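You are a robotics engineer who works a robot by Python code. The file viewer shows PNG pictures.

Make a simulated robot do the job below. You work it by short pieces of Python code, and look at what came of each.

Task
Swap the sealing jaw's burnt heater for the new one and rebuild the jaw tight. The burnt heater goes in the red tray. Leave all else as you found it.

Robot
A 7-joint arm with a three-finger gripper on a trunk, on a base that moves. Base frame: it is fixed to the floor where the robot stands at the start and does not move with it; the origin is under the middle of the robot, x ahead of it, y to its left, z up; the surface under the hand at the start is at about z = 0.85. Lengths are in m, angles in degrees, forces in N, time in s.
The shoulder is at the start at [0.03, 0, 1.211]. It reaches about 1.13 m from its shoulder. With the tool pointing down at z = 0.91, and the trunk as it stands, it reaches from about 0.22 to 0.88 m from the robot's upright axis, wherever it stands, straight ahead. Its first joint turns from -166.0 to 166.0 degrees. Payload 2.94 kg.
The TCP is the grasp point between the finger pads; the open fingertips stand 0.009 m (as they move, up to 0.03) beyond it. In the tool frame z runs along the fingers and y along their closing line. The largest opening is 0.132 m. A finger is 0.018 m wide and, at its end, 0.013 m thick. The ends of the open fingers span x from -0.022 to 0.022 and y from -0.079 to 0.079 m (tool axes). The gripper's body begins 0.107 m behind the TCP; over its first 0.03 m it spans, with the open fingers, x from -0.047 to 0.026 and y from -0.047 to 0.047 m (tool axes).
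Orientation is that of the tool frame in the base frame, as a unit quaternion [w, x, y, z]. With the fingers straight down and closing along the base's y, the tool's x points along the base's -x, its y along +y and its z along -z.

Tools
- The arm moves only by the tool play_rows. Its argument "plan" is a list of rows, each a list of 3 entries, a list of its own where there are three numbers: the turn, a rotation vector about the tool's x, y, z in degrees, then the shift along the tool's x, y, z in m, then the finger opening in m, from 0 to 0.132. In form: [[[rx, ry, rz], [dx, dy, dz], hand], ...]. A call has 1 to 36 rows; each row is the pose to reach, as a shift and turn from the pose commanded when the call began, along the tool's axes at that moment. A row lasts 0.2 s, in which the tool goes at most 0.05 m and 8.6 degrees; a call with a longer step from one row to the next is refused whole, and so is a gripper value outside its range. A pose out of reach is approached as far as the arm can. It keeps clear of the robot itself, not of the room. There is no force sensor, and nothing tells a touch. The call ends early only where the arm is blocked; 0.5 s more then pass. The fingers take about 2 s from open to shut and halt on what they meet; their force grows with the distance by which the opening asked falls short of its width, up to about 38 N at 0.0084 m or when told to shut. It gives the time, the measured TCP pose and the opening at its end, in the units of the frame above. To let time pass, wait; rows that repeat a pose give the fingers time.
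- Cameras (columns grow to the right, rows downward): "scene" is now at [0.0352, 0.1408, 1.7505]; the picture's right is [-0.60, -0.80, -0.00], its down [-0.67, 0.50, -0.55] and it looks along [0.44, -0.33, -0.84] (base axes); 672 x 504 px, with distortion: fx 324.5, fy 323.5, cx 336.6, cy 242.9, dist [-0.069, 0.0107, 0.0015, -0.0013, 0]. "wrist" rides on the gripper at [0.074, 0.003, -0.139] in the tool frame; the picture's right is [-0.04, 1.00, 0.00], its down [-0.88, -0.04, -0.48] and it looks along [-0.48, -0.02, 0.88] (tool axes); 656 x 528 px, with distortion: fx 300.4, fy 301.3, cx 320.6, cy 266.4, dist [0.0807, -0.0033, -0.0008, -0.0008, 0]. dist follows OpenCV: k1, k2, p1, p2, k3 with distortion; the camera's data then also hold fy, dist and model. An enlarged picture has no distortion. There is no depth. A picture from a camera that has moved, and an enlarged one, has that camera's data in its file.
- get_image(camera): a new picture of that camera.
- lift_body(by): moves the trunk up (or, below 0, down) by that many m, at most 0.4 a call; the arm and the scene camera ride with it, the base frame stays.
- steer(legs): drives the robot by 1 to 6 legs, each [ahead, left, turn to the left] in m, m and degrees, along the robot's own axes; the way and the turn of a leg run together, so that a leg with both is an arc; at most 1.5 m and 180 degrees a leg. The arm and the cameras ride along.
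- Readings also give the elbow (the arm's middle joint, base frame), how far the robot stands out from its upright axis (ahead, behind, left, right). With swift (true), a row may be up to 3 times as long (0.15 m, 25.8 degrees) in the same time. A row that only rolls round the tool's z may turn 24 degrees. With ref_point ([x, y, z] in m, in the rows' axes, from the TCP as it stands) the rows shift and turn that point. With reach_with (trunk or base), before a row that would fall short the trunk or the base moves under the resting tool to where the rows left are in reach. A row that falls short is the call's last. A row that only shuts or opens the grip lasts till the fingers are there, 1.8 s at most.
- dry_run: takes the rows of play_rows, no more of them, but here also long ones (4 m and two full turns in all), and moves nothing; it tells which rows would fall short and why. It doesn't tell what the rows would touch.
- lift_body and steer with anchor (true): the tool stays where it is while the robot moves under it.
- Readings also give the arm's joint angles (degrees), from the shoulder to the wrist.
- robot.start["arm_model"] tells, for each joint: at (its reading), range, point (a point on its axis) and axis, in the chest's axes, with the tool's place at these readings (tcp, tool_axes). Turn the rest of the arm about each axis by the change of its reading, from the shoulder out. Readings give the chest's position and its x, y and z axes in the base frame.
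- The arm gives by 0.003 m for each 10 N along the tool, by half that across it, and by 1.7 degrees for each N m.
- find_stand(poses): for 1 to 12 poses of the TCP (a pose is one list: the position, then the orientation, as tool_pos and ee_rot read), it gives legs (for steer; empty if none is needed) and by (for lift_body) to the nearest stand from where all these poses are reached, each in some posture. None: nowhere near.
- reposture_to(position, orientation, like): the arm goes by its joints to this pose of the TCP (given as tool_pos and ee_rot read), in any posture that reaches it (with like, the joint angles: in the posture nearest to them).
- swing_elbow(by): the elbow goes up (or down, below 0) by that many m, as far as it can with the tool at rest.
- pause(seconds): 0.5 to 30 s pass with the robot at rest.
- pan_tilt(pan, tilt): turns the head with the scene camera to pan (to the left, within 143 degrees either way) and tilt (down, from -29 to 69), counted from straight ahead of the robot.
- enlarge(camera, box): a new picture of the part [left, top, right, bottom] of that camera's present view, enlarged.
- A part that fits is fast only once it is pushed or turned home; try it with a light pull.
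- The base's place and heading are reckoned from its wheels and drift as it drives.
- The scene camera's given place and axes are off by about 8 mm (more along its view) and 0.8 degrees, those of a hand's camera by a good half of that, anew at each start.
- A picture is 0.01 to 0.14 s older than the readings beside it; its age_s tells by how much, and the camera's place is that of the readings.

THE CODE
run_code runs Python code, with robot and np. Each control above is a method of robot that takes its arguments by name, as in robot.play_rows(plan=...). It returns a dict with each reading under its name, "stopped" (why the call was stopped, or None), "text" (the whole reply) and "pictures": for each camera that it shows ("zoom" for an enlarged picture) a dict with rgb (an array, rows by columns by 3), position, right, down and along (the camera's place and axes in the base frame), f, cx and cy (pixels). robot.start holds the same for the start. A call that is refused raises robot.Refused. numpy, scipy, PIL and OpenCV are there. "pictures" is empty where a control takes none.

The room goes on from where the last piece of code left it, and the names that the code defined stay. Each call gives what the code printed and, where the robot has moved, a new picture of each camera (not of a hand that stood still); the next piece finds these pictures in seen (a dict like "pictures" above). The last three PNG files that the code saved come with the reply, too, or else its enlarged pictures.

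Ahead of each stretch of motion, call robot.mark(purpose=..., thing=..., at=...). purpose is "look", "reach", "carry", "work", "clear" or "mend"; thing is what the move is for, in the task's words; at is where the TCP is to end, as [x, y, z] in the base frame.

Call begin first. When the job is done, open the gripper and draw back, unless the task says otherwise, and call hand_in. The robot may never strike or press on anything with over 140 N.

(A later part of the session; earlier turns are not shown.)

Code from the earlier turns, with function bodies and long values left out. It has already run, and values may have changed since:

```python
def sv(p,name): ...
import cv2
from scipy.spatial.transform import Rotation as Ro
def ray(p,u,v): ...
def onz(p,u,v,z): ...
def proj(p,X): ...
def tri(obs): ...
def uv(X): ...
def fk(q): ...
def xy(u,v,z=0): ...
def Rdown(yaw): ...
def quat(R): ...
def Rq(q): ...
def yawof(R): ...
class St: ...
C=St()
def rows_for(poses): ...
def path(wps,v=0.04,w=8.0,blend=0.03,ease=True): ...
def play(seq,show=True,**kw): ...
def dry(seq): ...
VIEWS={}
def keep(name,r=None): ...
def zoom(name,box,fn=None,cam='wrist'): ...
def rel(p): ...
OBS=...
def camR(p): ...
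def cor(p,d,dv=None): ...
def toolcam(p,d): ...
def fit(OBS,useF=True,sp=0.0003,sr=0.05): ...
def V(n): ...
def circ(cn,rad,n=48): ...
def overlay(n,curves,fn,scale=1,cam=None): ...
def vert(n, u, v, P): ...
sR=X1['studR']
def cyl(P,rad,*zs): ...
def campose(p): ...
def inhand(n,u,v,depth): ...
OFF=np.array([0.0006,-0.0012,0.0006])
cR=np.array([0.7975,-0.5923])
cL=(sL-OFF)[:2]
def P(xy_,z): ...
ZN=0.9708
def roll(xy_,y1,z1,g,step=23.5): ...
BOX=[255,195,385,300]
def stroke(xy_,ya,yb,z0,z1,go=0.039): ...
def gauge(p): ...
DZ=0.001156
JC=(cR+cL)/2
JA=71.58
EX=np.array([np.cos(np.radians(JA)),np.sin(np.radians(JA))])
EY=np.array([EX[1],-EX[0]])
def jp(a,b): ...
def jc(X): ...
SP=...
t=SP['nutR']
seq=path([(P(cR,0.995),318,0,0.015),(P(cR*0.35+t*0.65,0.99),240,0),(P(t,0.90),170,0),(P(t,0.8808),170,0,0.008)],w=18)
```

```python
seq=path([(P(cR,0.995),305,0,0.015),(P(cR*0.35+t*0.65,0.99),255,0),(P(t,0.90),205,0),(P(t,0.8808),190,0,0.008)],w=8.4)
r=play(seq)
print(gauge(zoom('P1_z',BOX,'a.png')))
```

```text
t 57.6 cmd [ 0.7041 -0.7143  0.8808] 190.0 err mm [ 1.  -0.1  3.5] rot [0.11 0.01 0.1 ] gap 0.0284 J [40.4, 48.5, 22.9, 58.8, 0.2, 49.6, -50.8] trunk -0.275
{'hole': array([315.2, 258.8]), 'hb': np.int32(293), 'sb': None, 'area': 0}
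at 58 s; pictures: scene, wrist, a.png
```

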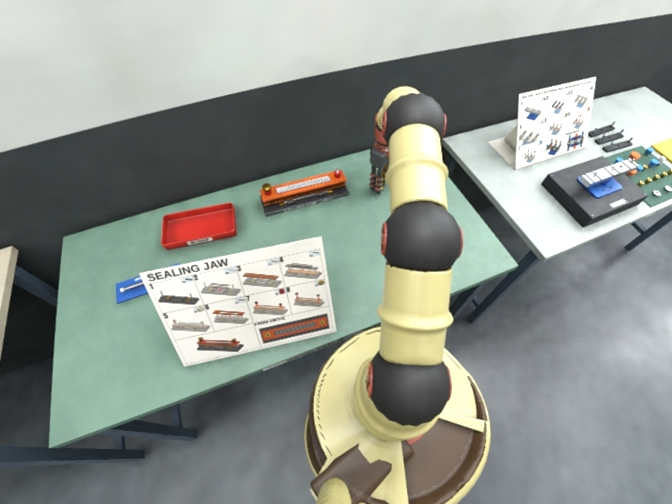

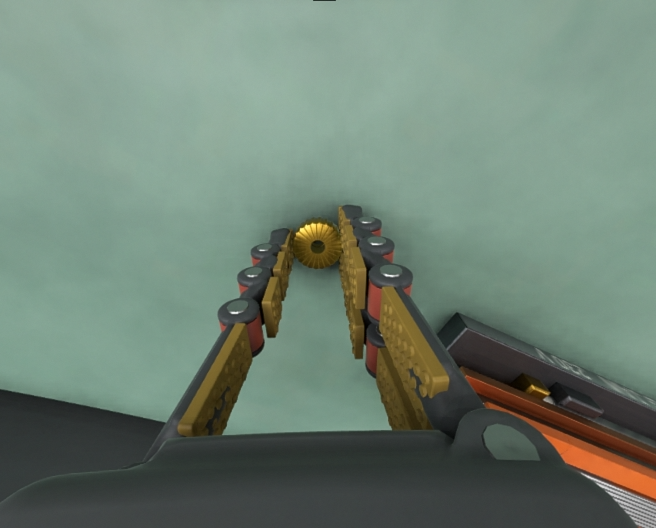

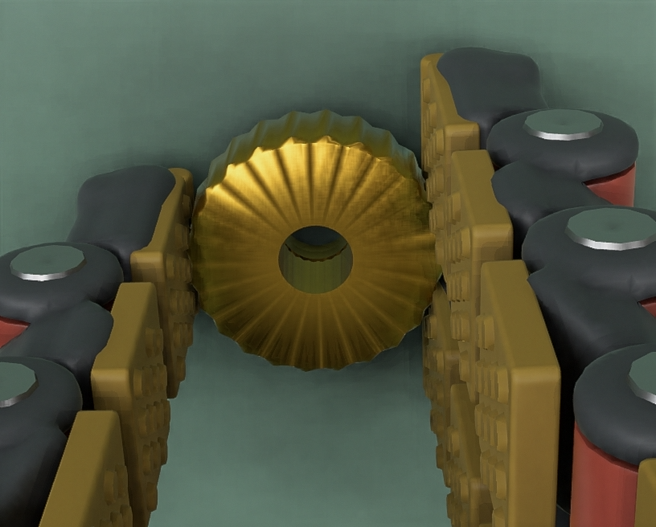

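```python
GR={}
GR['nutR']=dict(p=P(t,0.8835),yaw=190)
robot.mark(purpose='clear',thing='right knurled nut',at=list(map(float,P(t,0.92))))
r=play([(P(t,0.8830),190,0.0),(P(t,0.8830),190,0.044)]+path([(P(t,0.91),190,0.044,0.02)])[1:],show=False)
zoom('P2_z',[255,170,385,275],'a.png')
robot.mark(purpose='reach',thing='left knurled nut',at=list(map(float,P(cL,ZN))))
r=play(path([(P(jp(-0.21,-0.04),0.985),150,0.048),(P(jp(-0.1,-0.02),1.01),110,0.05),(P(cL,1.01),20,0.05),(P(cL,0.995),5,0.05)],w=8.4))
keep('E');zoom('E_z',[255,170,385,275],'b.png')
```

```text
t 65.0 cmd [ 0.8762 -0.3556  0.995 ] 5.0 err mm [ 0.3 -0.6  1. ] rot [ 0.23  0.01 -0.07] gap 0.05 J [9.5, 42.3, 18.0, 61.3, 0.4, 58.0, 165.3] trunk -0.275
at 65 s; pictures: scene, wrist, a.png, b.png
```

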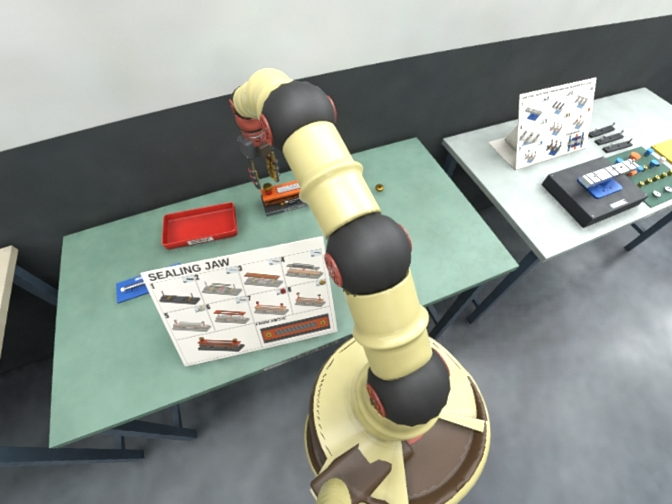

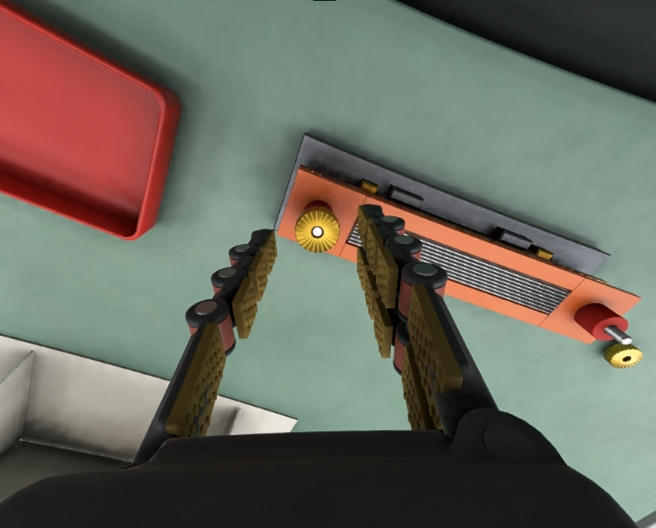

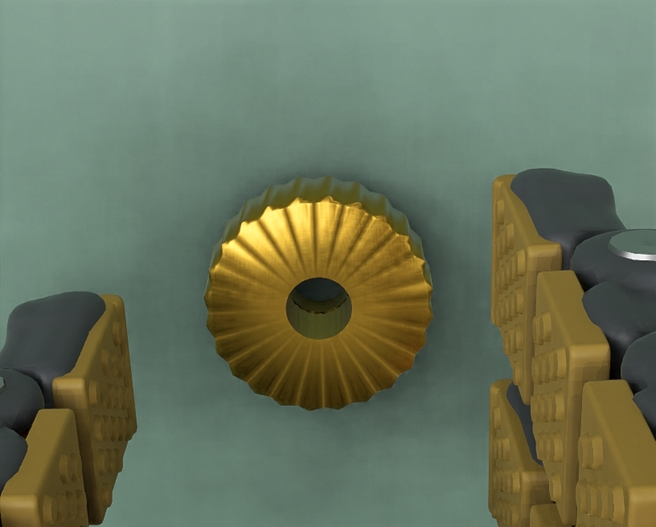

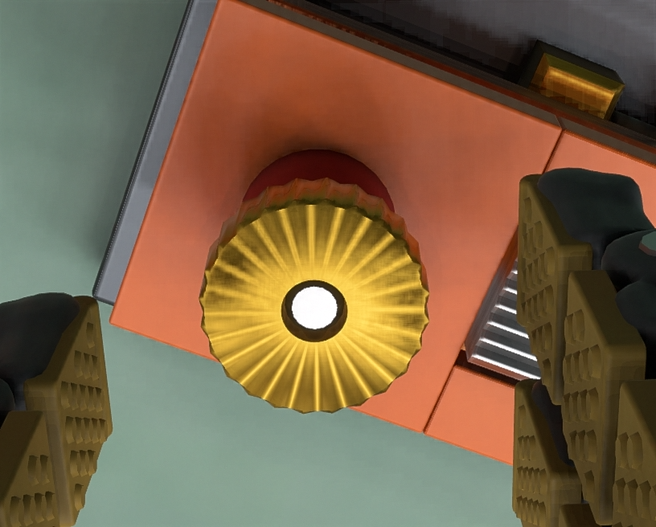

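```python
def path(wps,v=0.04,w=8.4,start=None):
    st=start or (C.p,C.yaw,C.g)
    Pp=[np.r_[st[0],st[1],st[2]]]+[np.r_[q[0],q[1],q[2]] for q in wps]
    Vv=[q[3] if len(q)>3 else v for q in wps]
    T=[max(np.linalg.norm((b-a)[:3])/vv,abs((b-a)[3])/w,0.3) for a,b,vv in zip(Pp[:-1],Pp[1:],Vv)]
    t=np.r_[0,np.cumsum(T)];Pp=np.array(Pp);h=0.6
    n=int(np.ceil(t[-1]+2*h-1e-6));sc=(t[-1]+2*h)/n;out=[]
    for k in range(1,n+1):
        tt=k*sc-h+np.linspace(-h,h,21)
        out.append(np.array([np.interp(tt,t,Pp[:,j]).mean() for j in range(5)]))
    out[-1]=Pp[-1]
    return [(o[:3],o[3],o[4]) for o in out]
t_=inhand('E_z',314.5,307,0.996-0.9487);print(t_,C.p+C.R@t_, onz(V('E_z'),314.5,307,.9487)-OFF)
zoom('E_r',[555,275,656,385],'a.png')
p=VIEWS['E_r']
overlay('E_r',cyl(sR,.003,.9487)+cyl(sR,.004,.9475)+cyl(sR,.012,.9148,.937)+cyl(P(t,0)+OFF,.015,.863,.853),'b.png',1.5)
zoom('E_t',[0,0,200,250],'c.png')
```

```text
[-0.0003  0.0001  0.0473] [ 0.8759 -0.3558  0.9477] [ 0.8752 -0.3559  0.9481]
at 65 s; pictures: a.png, b.png, c.png
```

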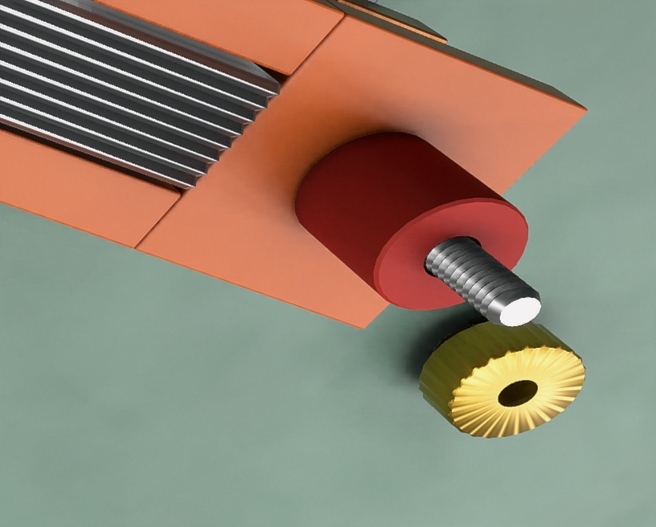

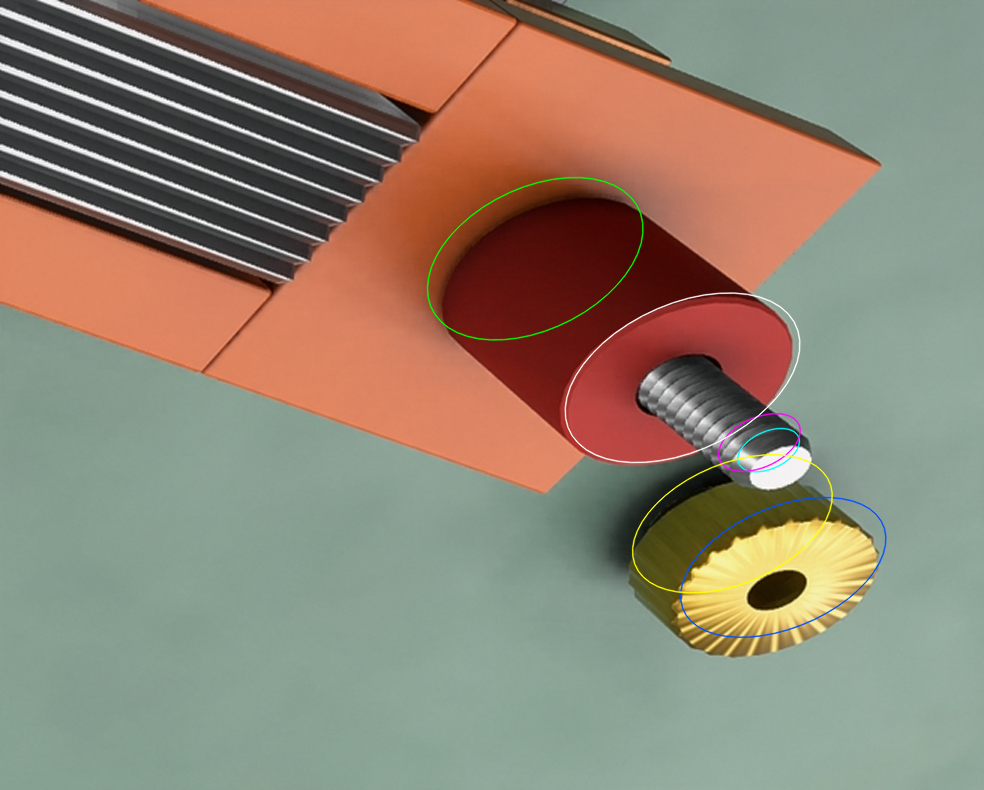

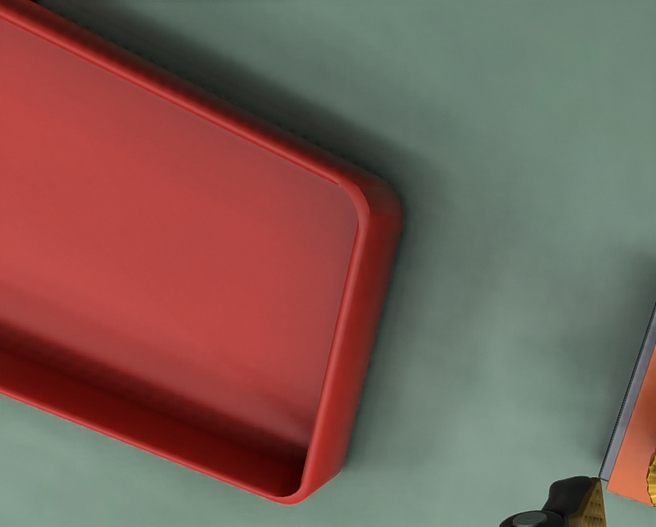

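```python
OBS['studR'].append(('E_r',519,311.5));OBS['gFR'].append(('E_r',365,328));OBS['gBR'].append(('E_r',586,110))
OBS['seamFR'].append(('E_r',136,248));OBS['seamBR'].append(('E_r',344,15))
OBS['studL']=[('A_L',449,429),('E_z',314.5,307)];OBS['gFL']=[('A_L',474,197),('E_z',110,323)]
OBS['seamFL'].append(('E_z',425,432));OBS['seamBL'].append(('E_z',562,128))
OBS['nutR']=[('E_r',517.5,393),('P2_z',319,308),('P1_z',315.2,258.8)]
d2,X2,s2=fit(OBS,True,sp=0.0004,sr=0.08)
D=d2
print(vert('E_r',548,91,X2['gBR']))
n_=X2['nutR']
vs=sorted({a.split('_')[0] for o in OBS.values() for a,_,_ in o});dv=s2.x[6:6+6*len(vs)].reshape(-1,6)
cam=cor(VIEWS['E_r'],D,dv[vs.index('E')])
sR=X2['studR'];sL=X2['studL']
overlay('E_r',cyl(sR,.003,sR[2])+cyl(sR,.004,sR[2]-.001)+cyl(sR,.012,X2['gFR'][2],sR[2]-.0125)+cyl(n_,.015,n_[2],n_[2]-.010),'b.png',1.5,cam)
```

```text
cost 12.90531881289261 d [ 2.5881  0.8903 -1.1768] [ 0.2232  0.2201 -0.2137] sd [0.4094 0.7432 1.1155] [0.15   0.0944 0.1137] tips [0.0091 0.0272 0.0296]
tool-frame shift [-0.3353  2.5793 -1.4527]
studR [ 0.798  -0.5934  0.9493] [0.3 0.3 1.3]
gFR [ 0.7649 -0.6084  0.9156] [0.3 0.4 1.4]
gBR [ 0.8154 -0.6251  0.9156] [0.3 0.4 1.4]
seamFR [ 0.7816 -0.5584  0.9156] [0.3 0.3 1.4]
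seamBR [ 0.8319 -0.5751  0.9152] [0.3 0.3 1.4]
bFR [ 0.7469 -0.6069  0.8678] [0.4 0.5 1.9]
bBR [ 0.8304 -0.635   0.8666] [0.4 0.6 2.2]
seamFL [ 0.8421 -0.3757  0.9153] [0.5 0.5 1.4]
seamBL [ 0.8928 -0.3921  0.915 ] [0.5 0.5 1.4]
studL [ 0.8763 -0.3568  0.9489] [0.5 0.5 1.3]
gFL [ 0.8588 -0.3252  0.9152] [0.6 0.6 1.4]
nutR [ 0.7038 -0.7128  0.8641] [0.5 0.4 1.5]
(np.float64(0.9096), np.float64(0.9))
at 65 s; pictures: b.png
```

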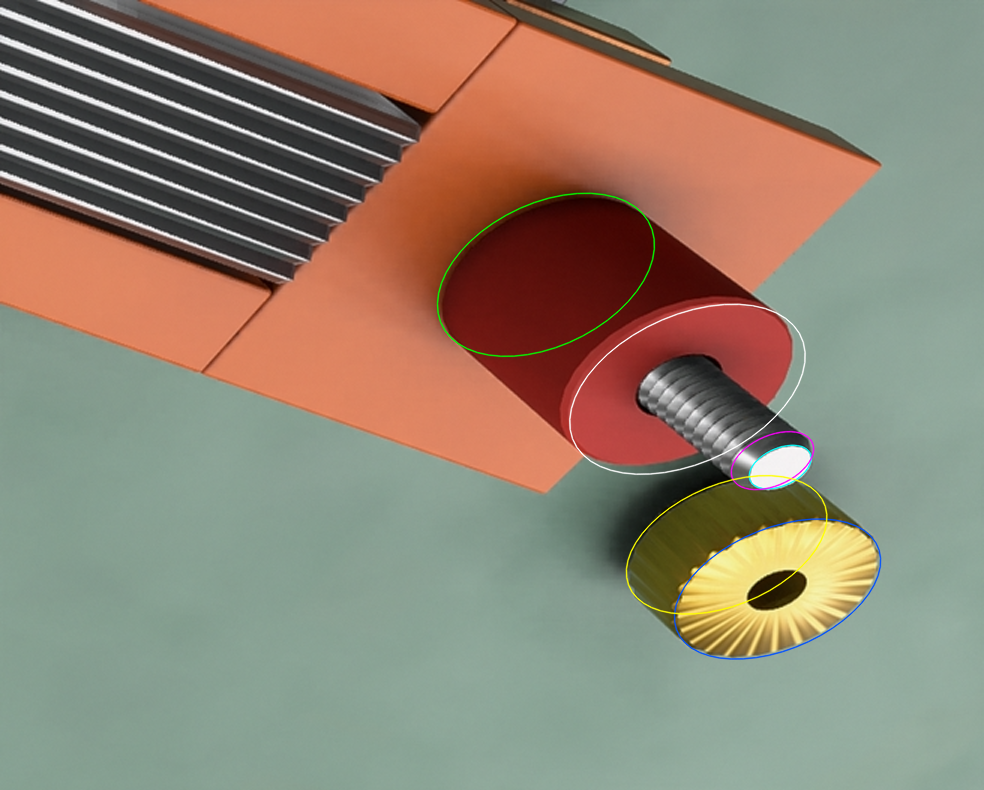

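```python
cL=np.array([0.8758,-0.3558]);JC=(cR+cL)/2;print(np.degrees(np.arctan2(*(cL-cR)[[1,0]])),np.degrees(np.arctan2(*(sL-sR)[[1,0]])))
r=play(path([(P(cL,ZN),5,0.040)],v=0.012)+[(P(cL,ZN),5,0.0)])
print(gauge(zoom('L0_z',BOX,'a.png')))
robot.mark(purpose='work',thing='left knurled nut',at=list(map(float,P(cL,ZN+0.007))))
DZ=0.00135
r=play([(P(cL,ZN),y,0.0) for y in [10,22,40]]+[(P(cL,ZN+DZ*k/13),40+298*k/13,0.0) for k in range(1,14)])
g0=gauge(zoom('L1_z',BOX));print(g0)
for k in (1,2,3):
    r=stroke(cL,5,338,ZN+DZ*k,ZN+DZ*(k+1))
    g=gauge(zoom('L%d_z'%(k+1),BOX,'b.png'));print(g)
    if g['sb'] is None or abs((g['hb']-g['sb'])-(g0['hb']-g0['sb'])-4.7)>3.5: break
    g0=g
```

```text
71.68141715978318 71.67467302857888
t 66.7 cmd [ 0.8758 -0.3558  0.9708] 5 err mm [0.8 0.4 1.2] rot [ 0.11  0.   -0.07] gap 0.0283 J [9.4, 43.5, 18.8, 61.5, 0.2, 55.9, 165.5] trunk -0.275
{'hole': array([315. , 256.6]), 'hb': np.int32(290), 'sb': np.int64(277), 'area': 1841}
t 70.8 cmd [ 0.8758 -0.3558  0.9721] 338.0 err mm [1.2 0.2 0.8] rot [0.13 0.09 0.1 ] gap 0.0283 J [9.4, 43.3, 19.4, 60.8, 0.2, 56.2, -167.6] trunk -0.275
{'hole': array([315.2, 255.7]), 'hb': np.int32(287), 'sb': np.int64(273), 'area': 1805}
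t 79.7 cmd [ 0.8758 -0.3558  0.9735] 338.0 err mm [ 1.3 -0.3  0.9] rot [0.  0.  0.1] gap 0.028 J [9.4, 42.7, 20.2, 60.4, -0.1, 56.3, -167.6] trunk -0.275
{'hole': array([309.6, 262.3]), 'hb': np.int32(292), 'sb': np.int64(277), 'area': 1743}
at 80 s; pictures: scene, wrist, a.png, b.png
```

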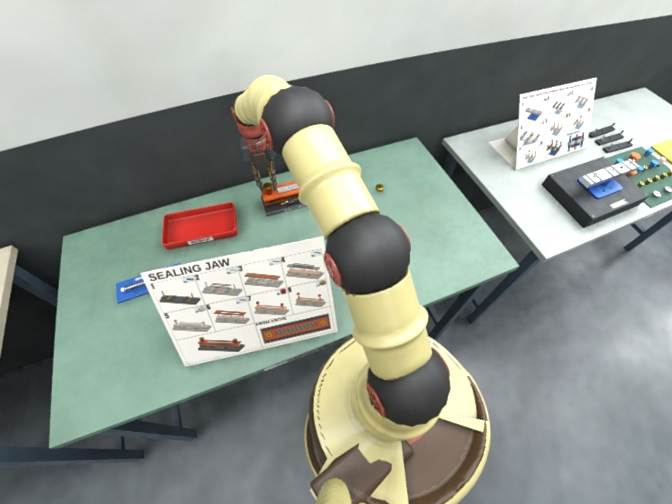

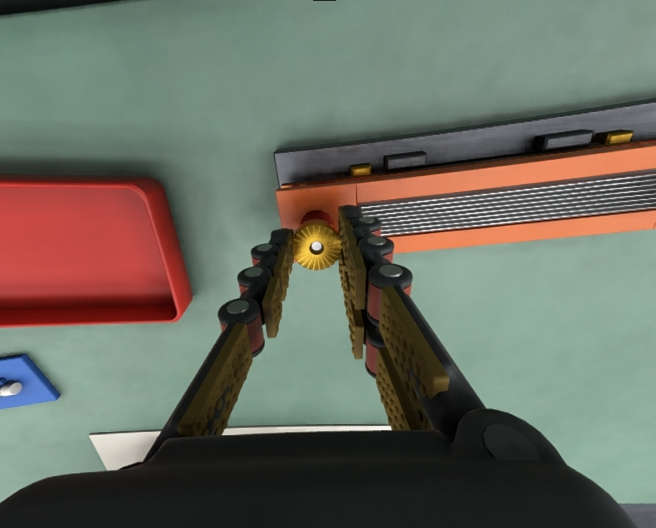

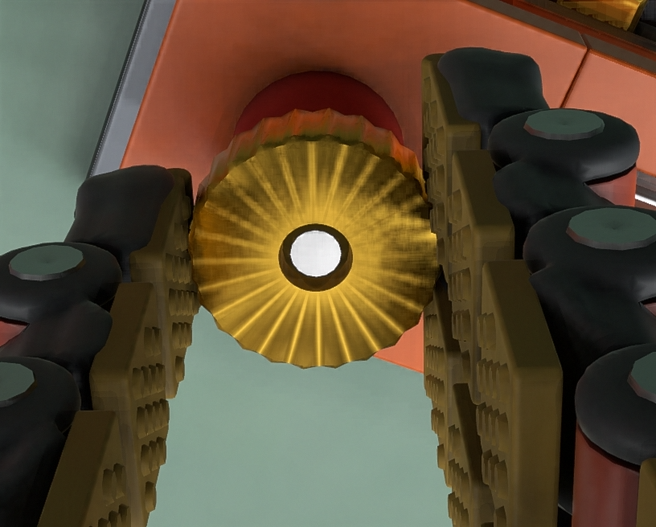

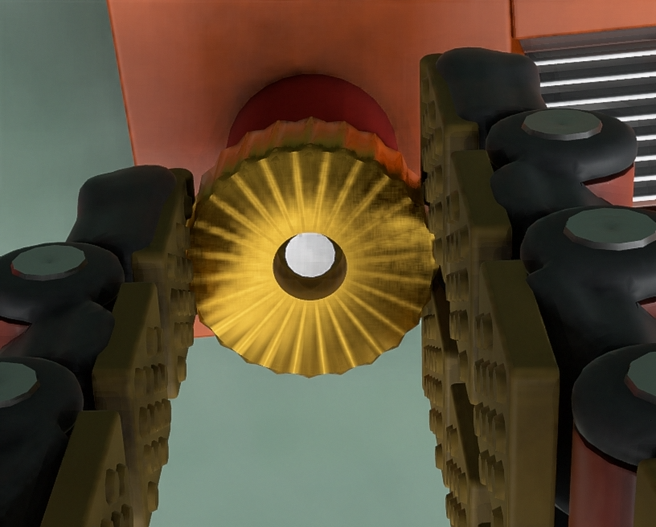

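```python
zoom('L2_h',[0,300,130,420],'c.png');zoom('L2_t',[0,165,205,335])
for k in (2,3):
    r=stroke(cL,5,338,ZN+DZ*k,ZN+DZ*(k+1)+(0.0015 if k==3 else 0))
    g=gauge(zoom('L%d_z'%(k+1),BOX,'b.png'));print(g)
```

```text
t 88.3 cmd [ 0.8758 -0.3558  0.9748] 338.0 err mm [ 1.1 -0.7 -0.4] rot [0.4  0.27 0.32] gap 0.028 J [9.5, 42.6, 20.5, 60.0, 0.5, 56.6, -168.3] trunk -0.275
{'hole': array([313.9, 252.3]), 'hb': np.int32(280), 'sb': np.int64(265), 'area': 1606}
t 96.9 cmd [ 0.8758 -0.3558  0.9777] 338.0 err mm [ 1.5  0.8 -1.6] rot [ 0.22 -0.04  0.1 ] gap 0.0284 J [9.5, 42.7, 19.2, 61.4, 0.2, 56.2, -167.9] trunk -0.275
{'hole': array([314.8, 251.6]), 'hb': np.int32(278), 'sb': np.int64(262), 'area': 1381}
at 97 s; pictures: scene, wrist, c.png, b.png
```

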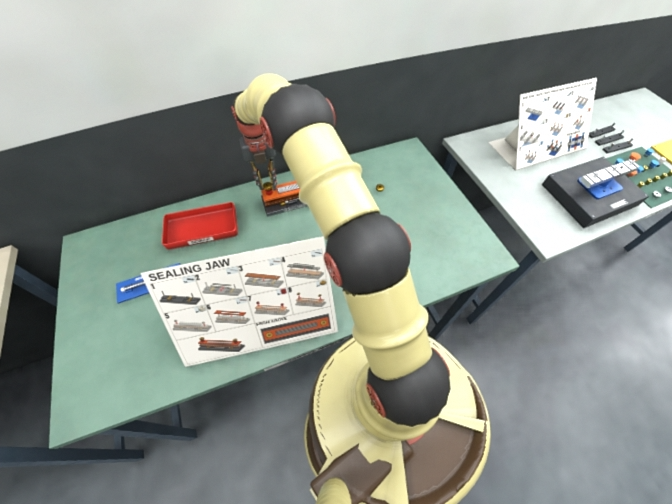

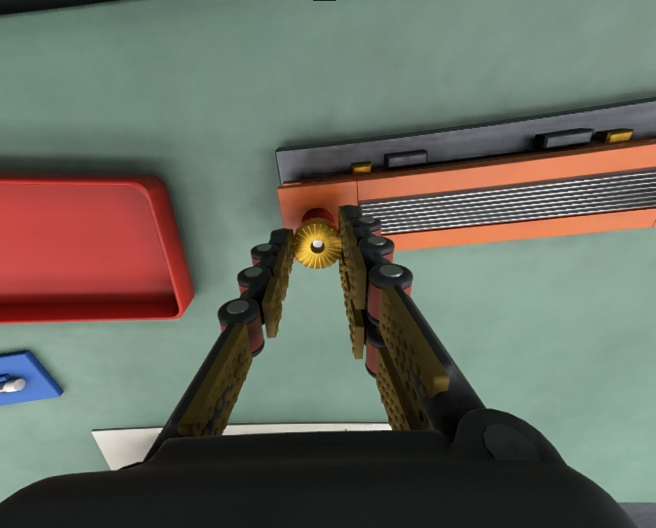

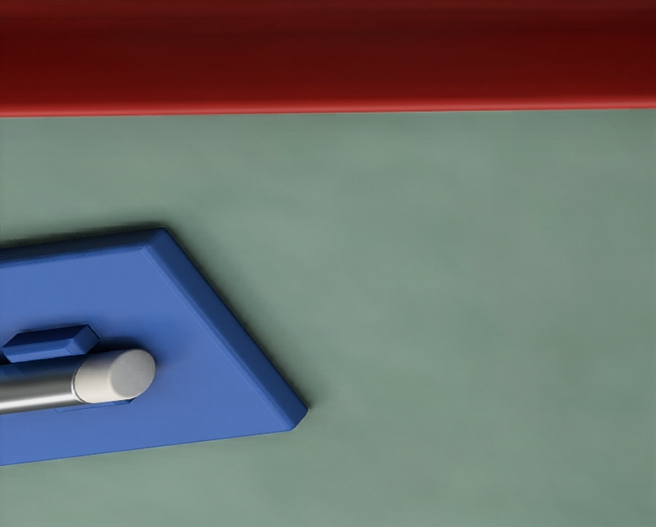

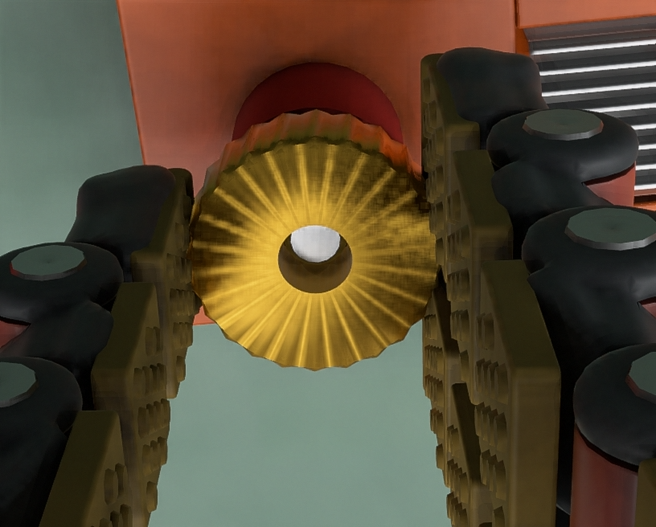

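```python
r=stroke(cL,5,338,ZN+0.0052,ZN+0.0065+0.002)
print(gauge(zoom('L5_z',BOX,'a.png')))
```

```text
t 105.9 cmd [ 0.8758 -0.3558  0.9793] 338.0 err mm [ 1.6 -0.5  0.5] rot [0.02 0.11 0.21] gap 0.0277 J [9.4, 42.8, 19.8, 60.2, 0.0, 57.2, -167.6] trunk -0.275
{'hole': array([306.1, 251.8]), 'hb': np.int32(270), 'sb': np.int64(249), 'area': 285}
at 106 s; pictures: scene, wrist, a.png
```

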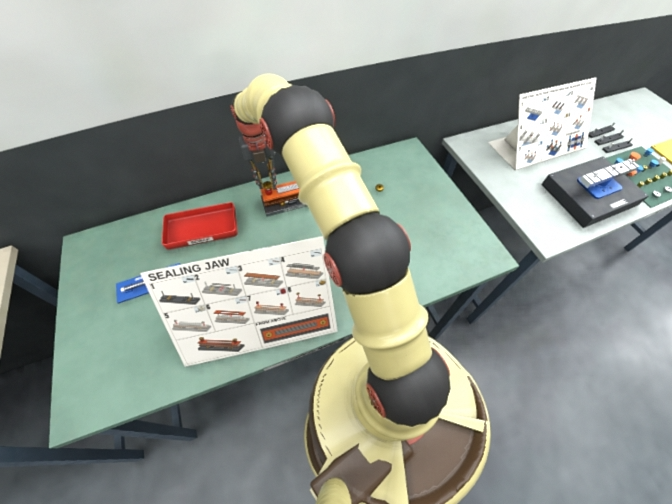

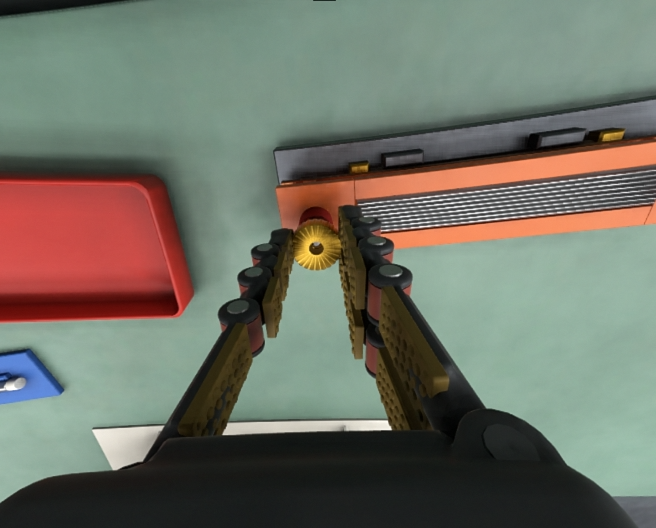

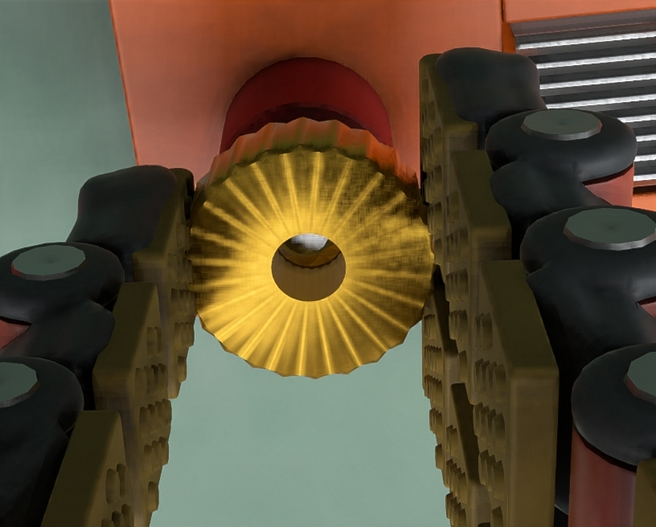

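```python
JA=71.68;EX=np.array([np.cos(np.radians(JA)),np.sin(np.radians(JA))]);EY=np.array([EX[1],-EX[0]]);YW=JA+180
SP.update(nutL=jp(0.19,-0.115),redL=jp(0.128,-0.09),whL=jp(0.128,-0.16))
print('tray corner',jc(onz(V('E_t'),290,503,.888)),jc(onz(V('E_t'),365,195,.888)))
t=SP['nutL']
robot.mark(purpose='carry',thing='left knurled nut',at=list(map(float,P(t,0.8835))))
r=play(path([(P(cL,0.998),330,0,0.015),(P(cL*0.3+t*0.7,0.99),305,0),(P(t,0.90),275,0),(P(t,0.8835),270,0,0.008)]))
GR['nutL']=dict(p=P(t,0.8835),yaw=270)
zoom('P3_z',BOX,'a.png')
```

```text
tray corner [ 0.2657 -0.0904] [0.2526 0.031 ]
t 108.9 cmd [ 0.7872 -0.2575  0.8835] 270.0 err mm [ 1.6 -1.4  1.6] rot [ 0.24 -0.08  0.16] gap 0.0277 J [2.1, 35.5, 28.7, 76.8, 0.4, 38.6, -92.6] trunk -0.275
at 109 s; pictures: scene, wrist, a.png
```

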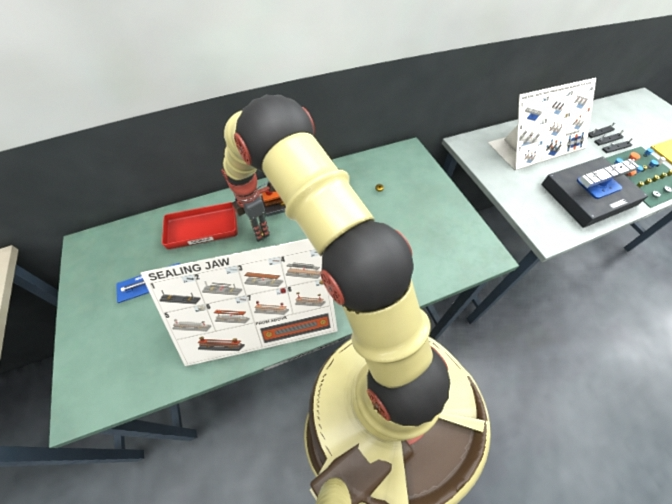

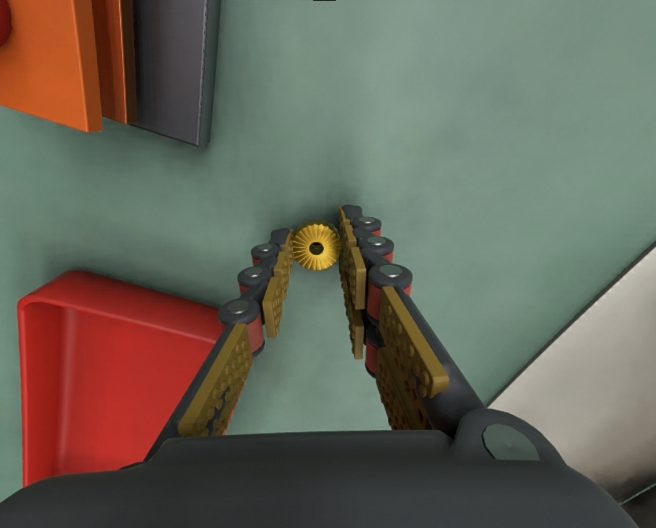

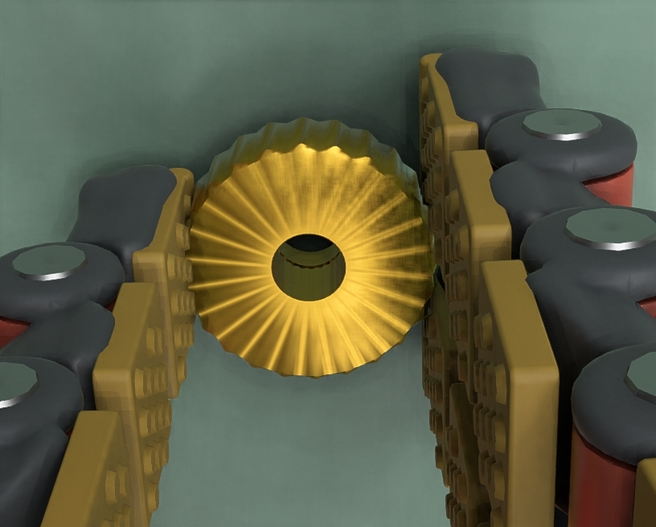

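```python
zoom('P3_j',[40,20,240,180],'c.png')
robot.mark(purpose='clear',thing='left knurled nut',at=list(map(float,P(t,0.92))))
play([(C.p.copy(),C.yaw,0.042)],show=False)
zoom('P4_z',BOX)
ZS=0.9492
robot.mark(purpose='reach',thing='left red sleeve',at=list(map(float,P(cL,ZS))))
r=play(path([(P(t,0.905),270,0.042,0.02),(P(t*0.7+cL*0.3,0.985),262,0.042),(P(cL,0.998),YW,0.04),(P(cL,ZS),YW,0.036,0.018)])+[(P(cL,ZS),YW,0.016)])
keep('R1');zoom('R1_z',BOX,'a.png')
```

```text
t 113.7 cmd [ 0.8758 -0.3558  0.9492] 251.68 err mm [ 1.7 -2.6  1. ] rot [-0.23  0.12  0.18] gap 0.0219 J [9.4, 45.0, 19.3, 61.2, -0.1, 54.2, -81.4] trunk -0.275
at 114 s; pictures: scene, wrist, c.png, a.png
```

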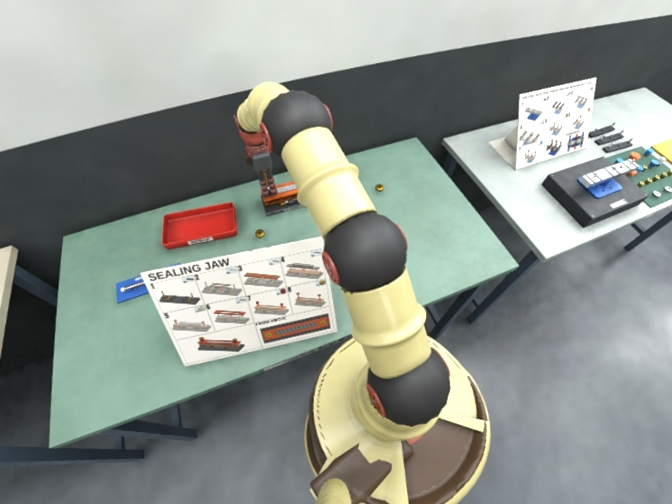

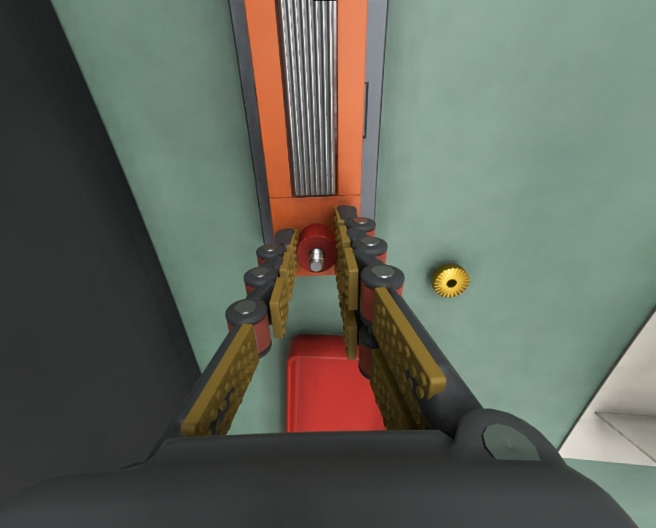

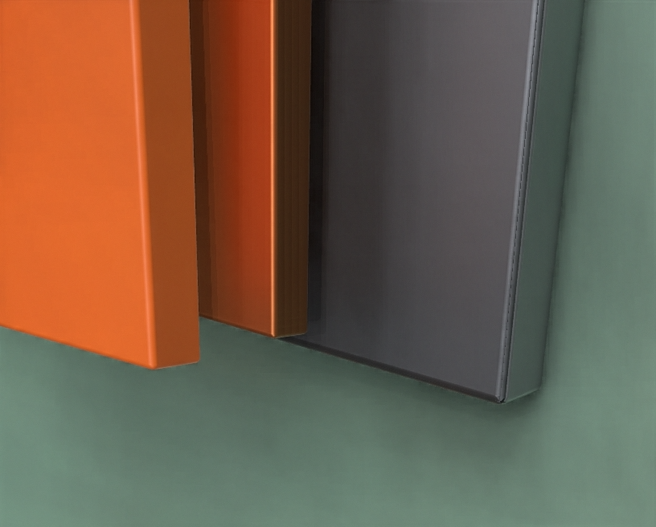

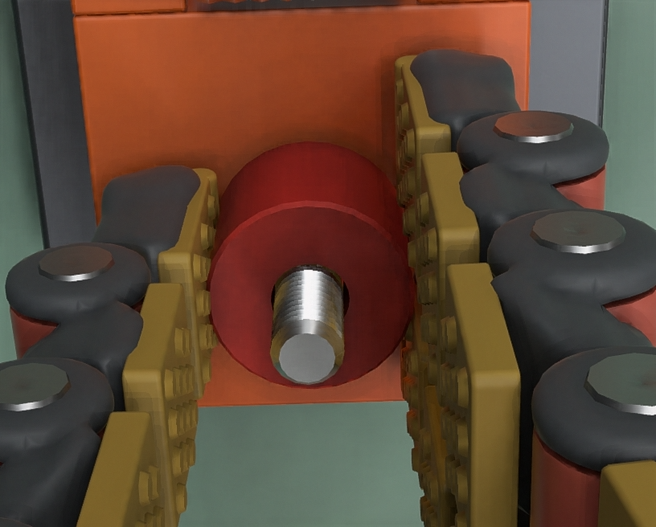

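```python
print(inhand('R1_z',307,357,0.0012),inhand('R1_z',311,294,0.0145))
t=SP['redL'];g=0.016
robot.mark(purpose='carry',thing='left red sleeve',at=list(map(float,P(t,0.8838))))
r=play(path([(P(cL,1.0),YW,g,0.02),(P(cL*0.15+t*0.85,0.985),YW,g),(P(t,0.90),YW,g),(P(t,0.8838),YW,g,0.008)]))
GR['redL']=dict(p=P(t,0.8838),yaw=YW)
zoom('P5_z',BOX,'a.png')
```

```text
[-0.0018 -0.0003  0.0012] [-0.0009  0.      0.0145]
t 116.1 cmd [ 0.7914 -0.3242  0.8838] 251.68 err mm [ 1.4 -1.6 -0.8] rot [0.03 0.16 0.09] gap 0.0219 J [8.0, 36.9, 28.3, 74.8, 0.1, 39.9, -80.1] trunk -0.275
at 116 s; pictures: scene, wrist, a.png
```

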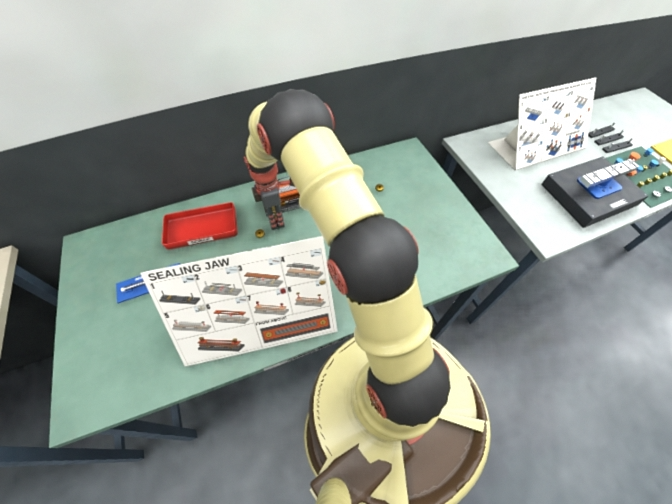

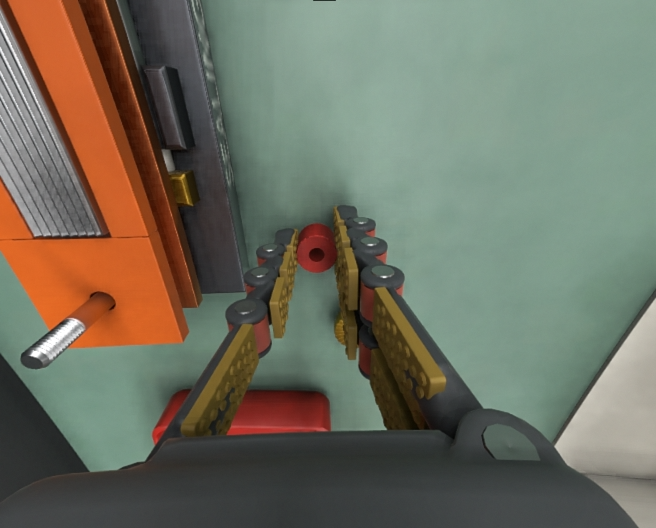

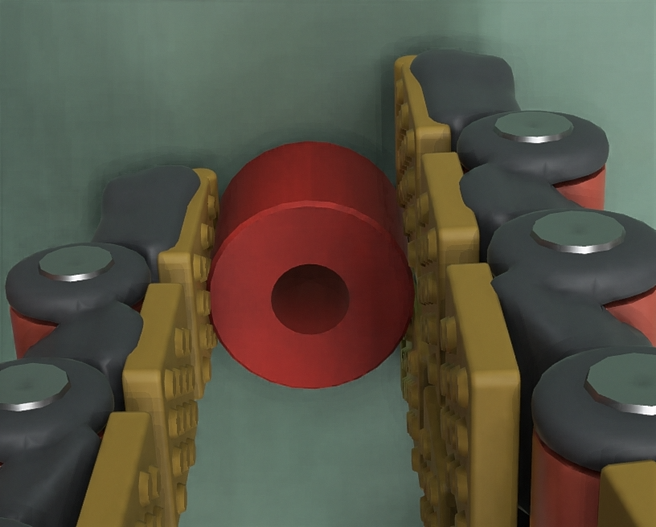

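```python
def real(p):
    t,Rt=campose(p);return (t+p['tp'])/2,Ro.from_matrix([Rt,p['tR']]).mean().as_matrix()
for n in ['N0_z','P1_z','L0_z','P3_z','R1_z','P5_z']:
    p=VIEWS[n];print(n,campose(p)[0],p['tp'],p['cp'])
zoom('P5_j',[10,255,210,385],'a.png')
print(C.last['text'])
```

```text
N0_z [ 0.7963 -0.5944  0.972 ] [ 0.7978 -0.5934  0.9716] [ 0.7975 -0.5923  0.9708]
P1_z [ 0.7042 -0.7126  0.885 ] [ 0.7051 -0.7144  0.8843] [ 0.7041 -0.7143  0.8808]
L0_z [ 0.8766 -0.356   0.9728] [ 0.8766 -0.3554  0.972 ] [ 0.8758 -0.3558  0.9708]
P3_z [ 0.7872 -0.2577  0.8855] [ 0.7888 -0.2589  0.8851] [ 0.7872 -0.2575  0.8835]
R1_z [ 0.8748 -0.3563  0.95  ] [ 0.8775 -0.3584  0.9502] [ 0.8758 -0.3558  0.9492]
P5_z [ 0.791  -0.3259  0.8846] [ 0.7928 -0.3258  0.883 ] [ 0.7914 -0.3242  0.8838]
clock: 116.1
tool_pos: [0.7928, -0.3258, 0.883]
ee_rot: [-0.001, -0.586, 0.81, 0.001]
finger_gap: 0.0219
joint angles: [8.0, 36.9, 28.3, 74.8, 0.1, 39.9, -80.1]
elbow: [0.4914, -0.2846, 1.4454]
joints allow a turn about the tool's z of: [250.0, -90.0]
trunk travel left (down, up): [-0.275, 0.265]
robot x, y, heading: [0.1112, -0.2331, 0.3]
stands out: [0.74, 0.29, 0.27, 0.27]
chest position: [0.1186, -0.2336, 1.2096]
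chest axes: [[1.0, -0.0018, -0.0061], [0.0018, 1.0, -0.0001], [0.0061, 0.0001, 1.0]]
head pan, tilt: [-36.9, 56.5]
at 116 s; pictures: a.png
```

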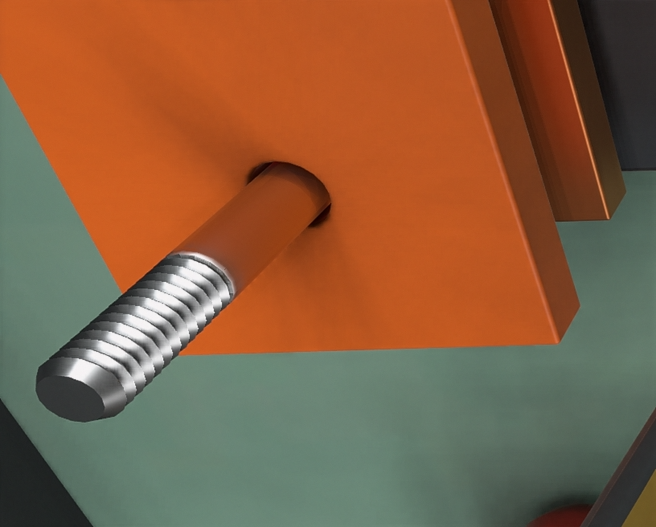

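```python
robot.mark(purpose='clear',thing='left red sleeve',at=list(map(float,P(t,0.92))))
play([(C.p.copy(),C.yaw,0.036)],show=False)
zoom('P6_z',BOX,'c.png')
robot.mark(purpose='reach',thing='right red sleeve',at=list(map(float,P(cR,ZS))))
r=play(path([(P(t,0.915),YW,0.036,0.02),(P(jp(0.05,-0.07),0.985),YW,0.036),(P(cR,0.998),YW,0.036),(P(cR,ZS),YW,0.036,0.018)])+[(P(cR,ZS),YW,0.016)])
keep('R2');zoom('R2_z',BOX,'a.png')
```

```text
t 121.5 cmd [ 0.7975 -0.5923  0.9492] 251.68 err mm [ 0.4 -2.8 -0.6] rot [-0.09 -0.07  0.25] gap 0.0218 J [28.6, 45.3, 19.5, 60.2, -0.1, 54.5, -100.6] trunk -0.275
at 121 s; pictures: scene, wrist, c.png, a.png
```

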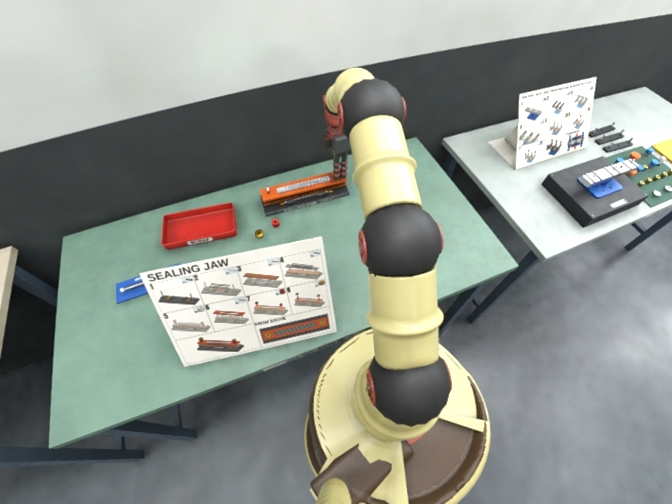

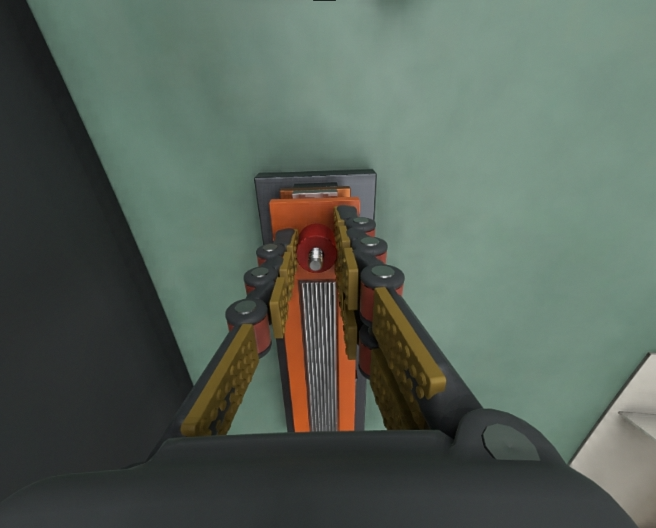

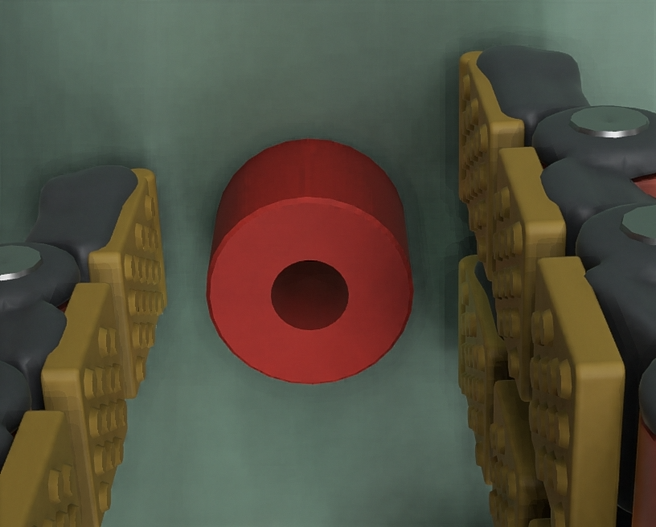

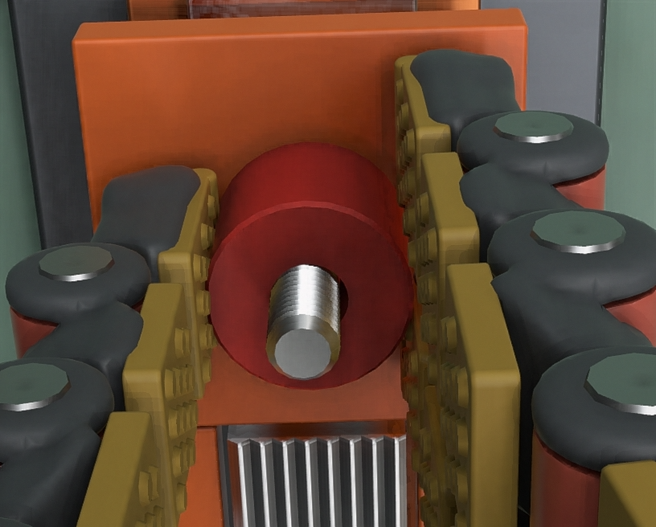

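```python
zoom('R2_e',[245,160,385,235],'c.png')
GR['redL']['p'][2]=0.8828
t=SP['redR'];g=0.016
robot.mark(purpose='carry',thing='right red sleeve',at=list(map(float,P(t,0.8826))))
r=play(path([(P(cR,1.0),YW,g,0.02),(P(cR*0.2+t*0.8,0.975),YW,g),(P(t,0.90),YW,g),(P(t,0.8826),YW,g,0.008)]))
GR['redR']=dict(p=P(t,0.8826),yaw=YW)
zoom('P7_z',BOX,'a.png')
robot.mark(purpose='clear',thing='right red sleeve',at=list(map(float,P(t,0.92))))
play([(C.p.copy(),C.yaw,0.036)],show=False)
zoom('P8_z',BOX,'b.png')
for n,u,v in [('P5_j',557,344)]: 
    a=onz(V(n),u,v,.9155);print(jc(a),vert(n,579,306,a))
a=onz(V('P3_j'),153,368,.9155);print('guard',jc(a),vert('P3_j',200,361,a))
for z in [.885,.886,.887,.888]:
    a=onz(V('P3_j'),274,337,z);b=onz(V('P5_j'),610,220,z);print('cu',z,jc(a),vert('P3_j',307,333,a),jc(b),vert('P5_j',626,188,b))
a=onz(V('P3_j'),504,403,.8675);print('base',jc(a),vert('P3_j',540,386,a))
```

```text
t 124.1 cmd [ 0.6377 -0.6922  0.8826] 251.68 err mm [ 0.4 -1.8  0.1] rot [0.03 0.16 0.34] gap 0.0218 J [42.7, 39.2, 27.6, 71.4, 0.0, 41.7, -114.7] trunk -0.275
[ 0.1497 -0.0279] (np.float64(0.9079), np.float64(0.1))
guard [ 0.1499 -0.0287] (np.float64(0.9079), np.float64(0.1))
cu 0.885 [ 0.1506 -0.0242] (np.float64(0.8771), np.float64(0.1)) [ 0.1517 -0.0238] (np.float64(0.8765), np.float64(0.4))
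cu 0.886 [ 0.1504 -0.0247] (np.float64(0.8782), np.float64(0.1)) [ 0.151  -0.0243] (np.float64(0.8775), np.float64(0.4))
cu 0.887 [ 0.1501 -0.0253] (np.float64(0.8792), np.float64(0.1)) [ 0.1503 -0.0248] (np.float64(0.8786), np.float64(0.4))
cu 0.888 [ 0.1499 -0.0258] (np.float64(0.8803), np.float64(0.1)) [ 0.1496 -0.0253] (np.float64(0.8796), np.float64(0.4))
base [ 0.1544 -0.0467] (np.float64(0.8506), np.float64(0.4))
at 125 s; pictures: scene, wrist, c.png, a.png, b.png
```

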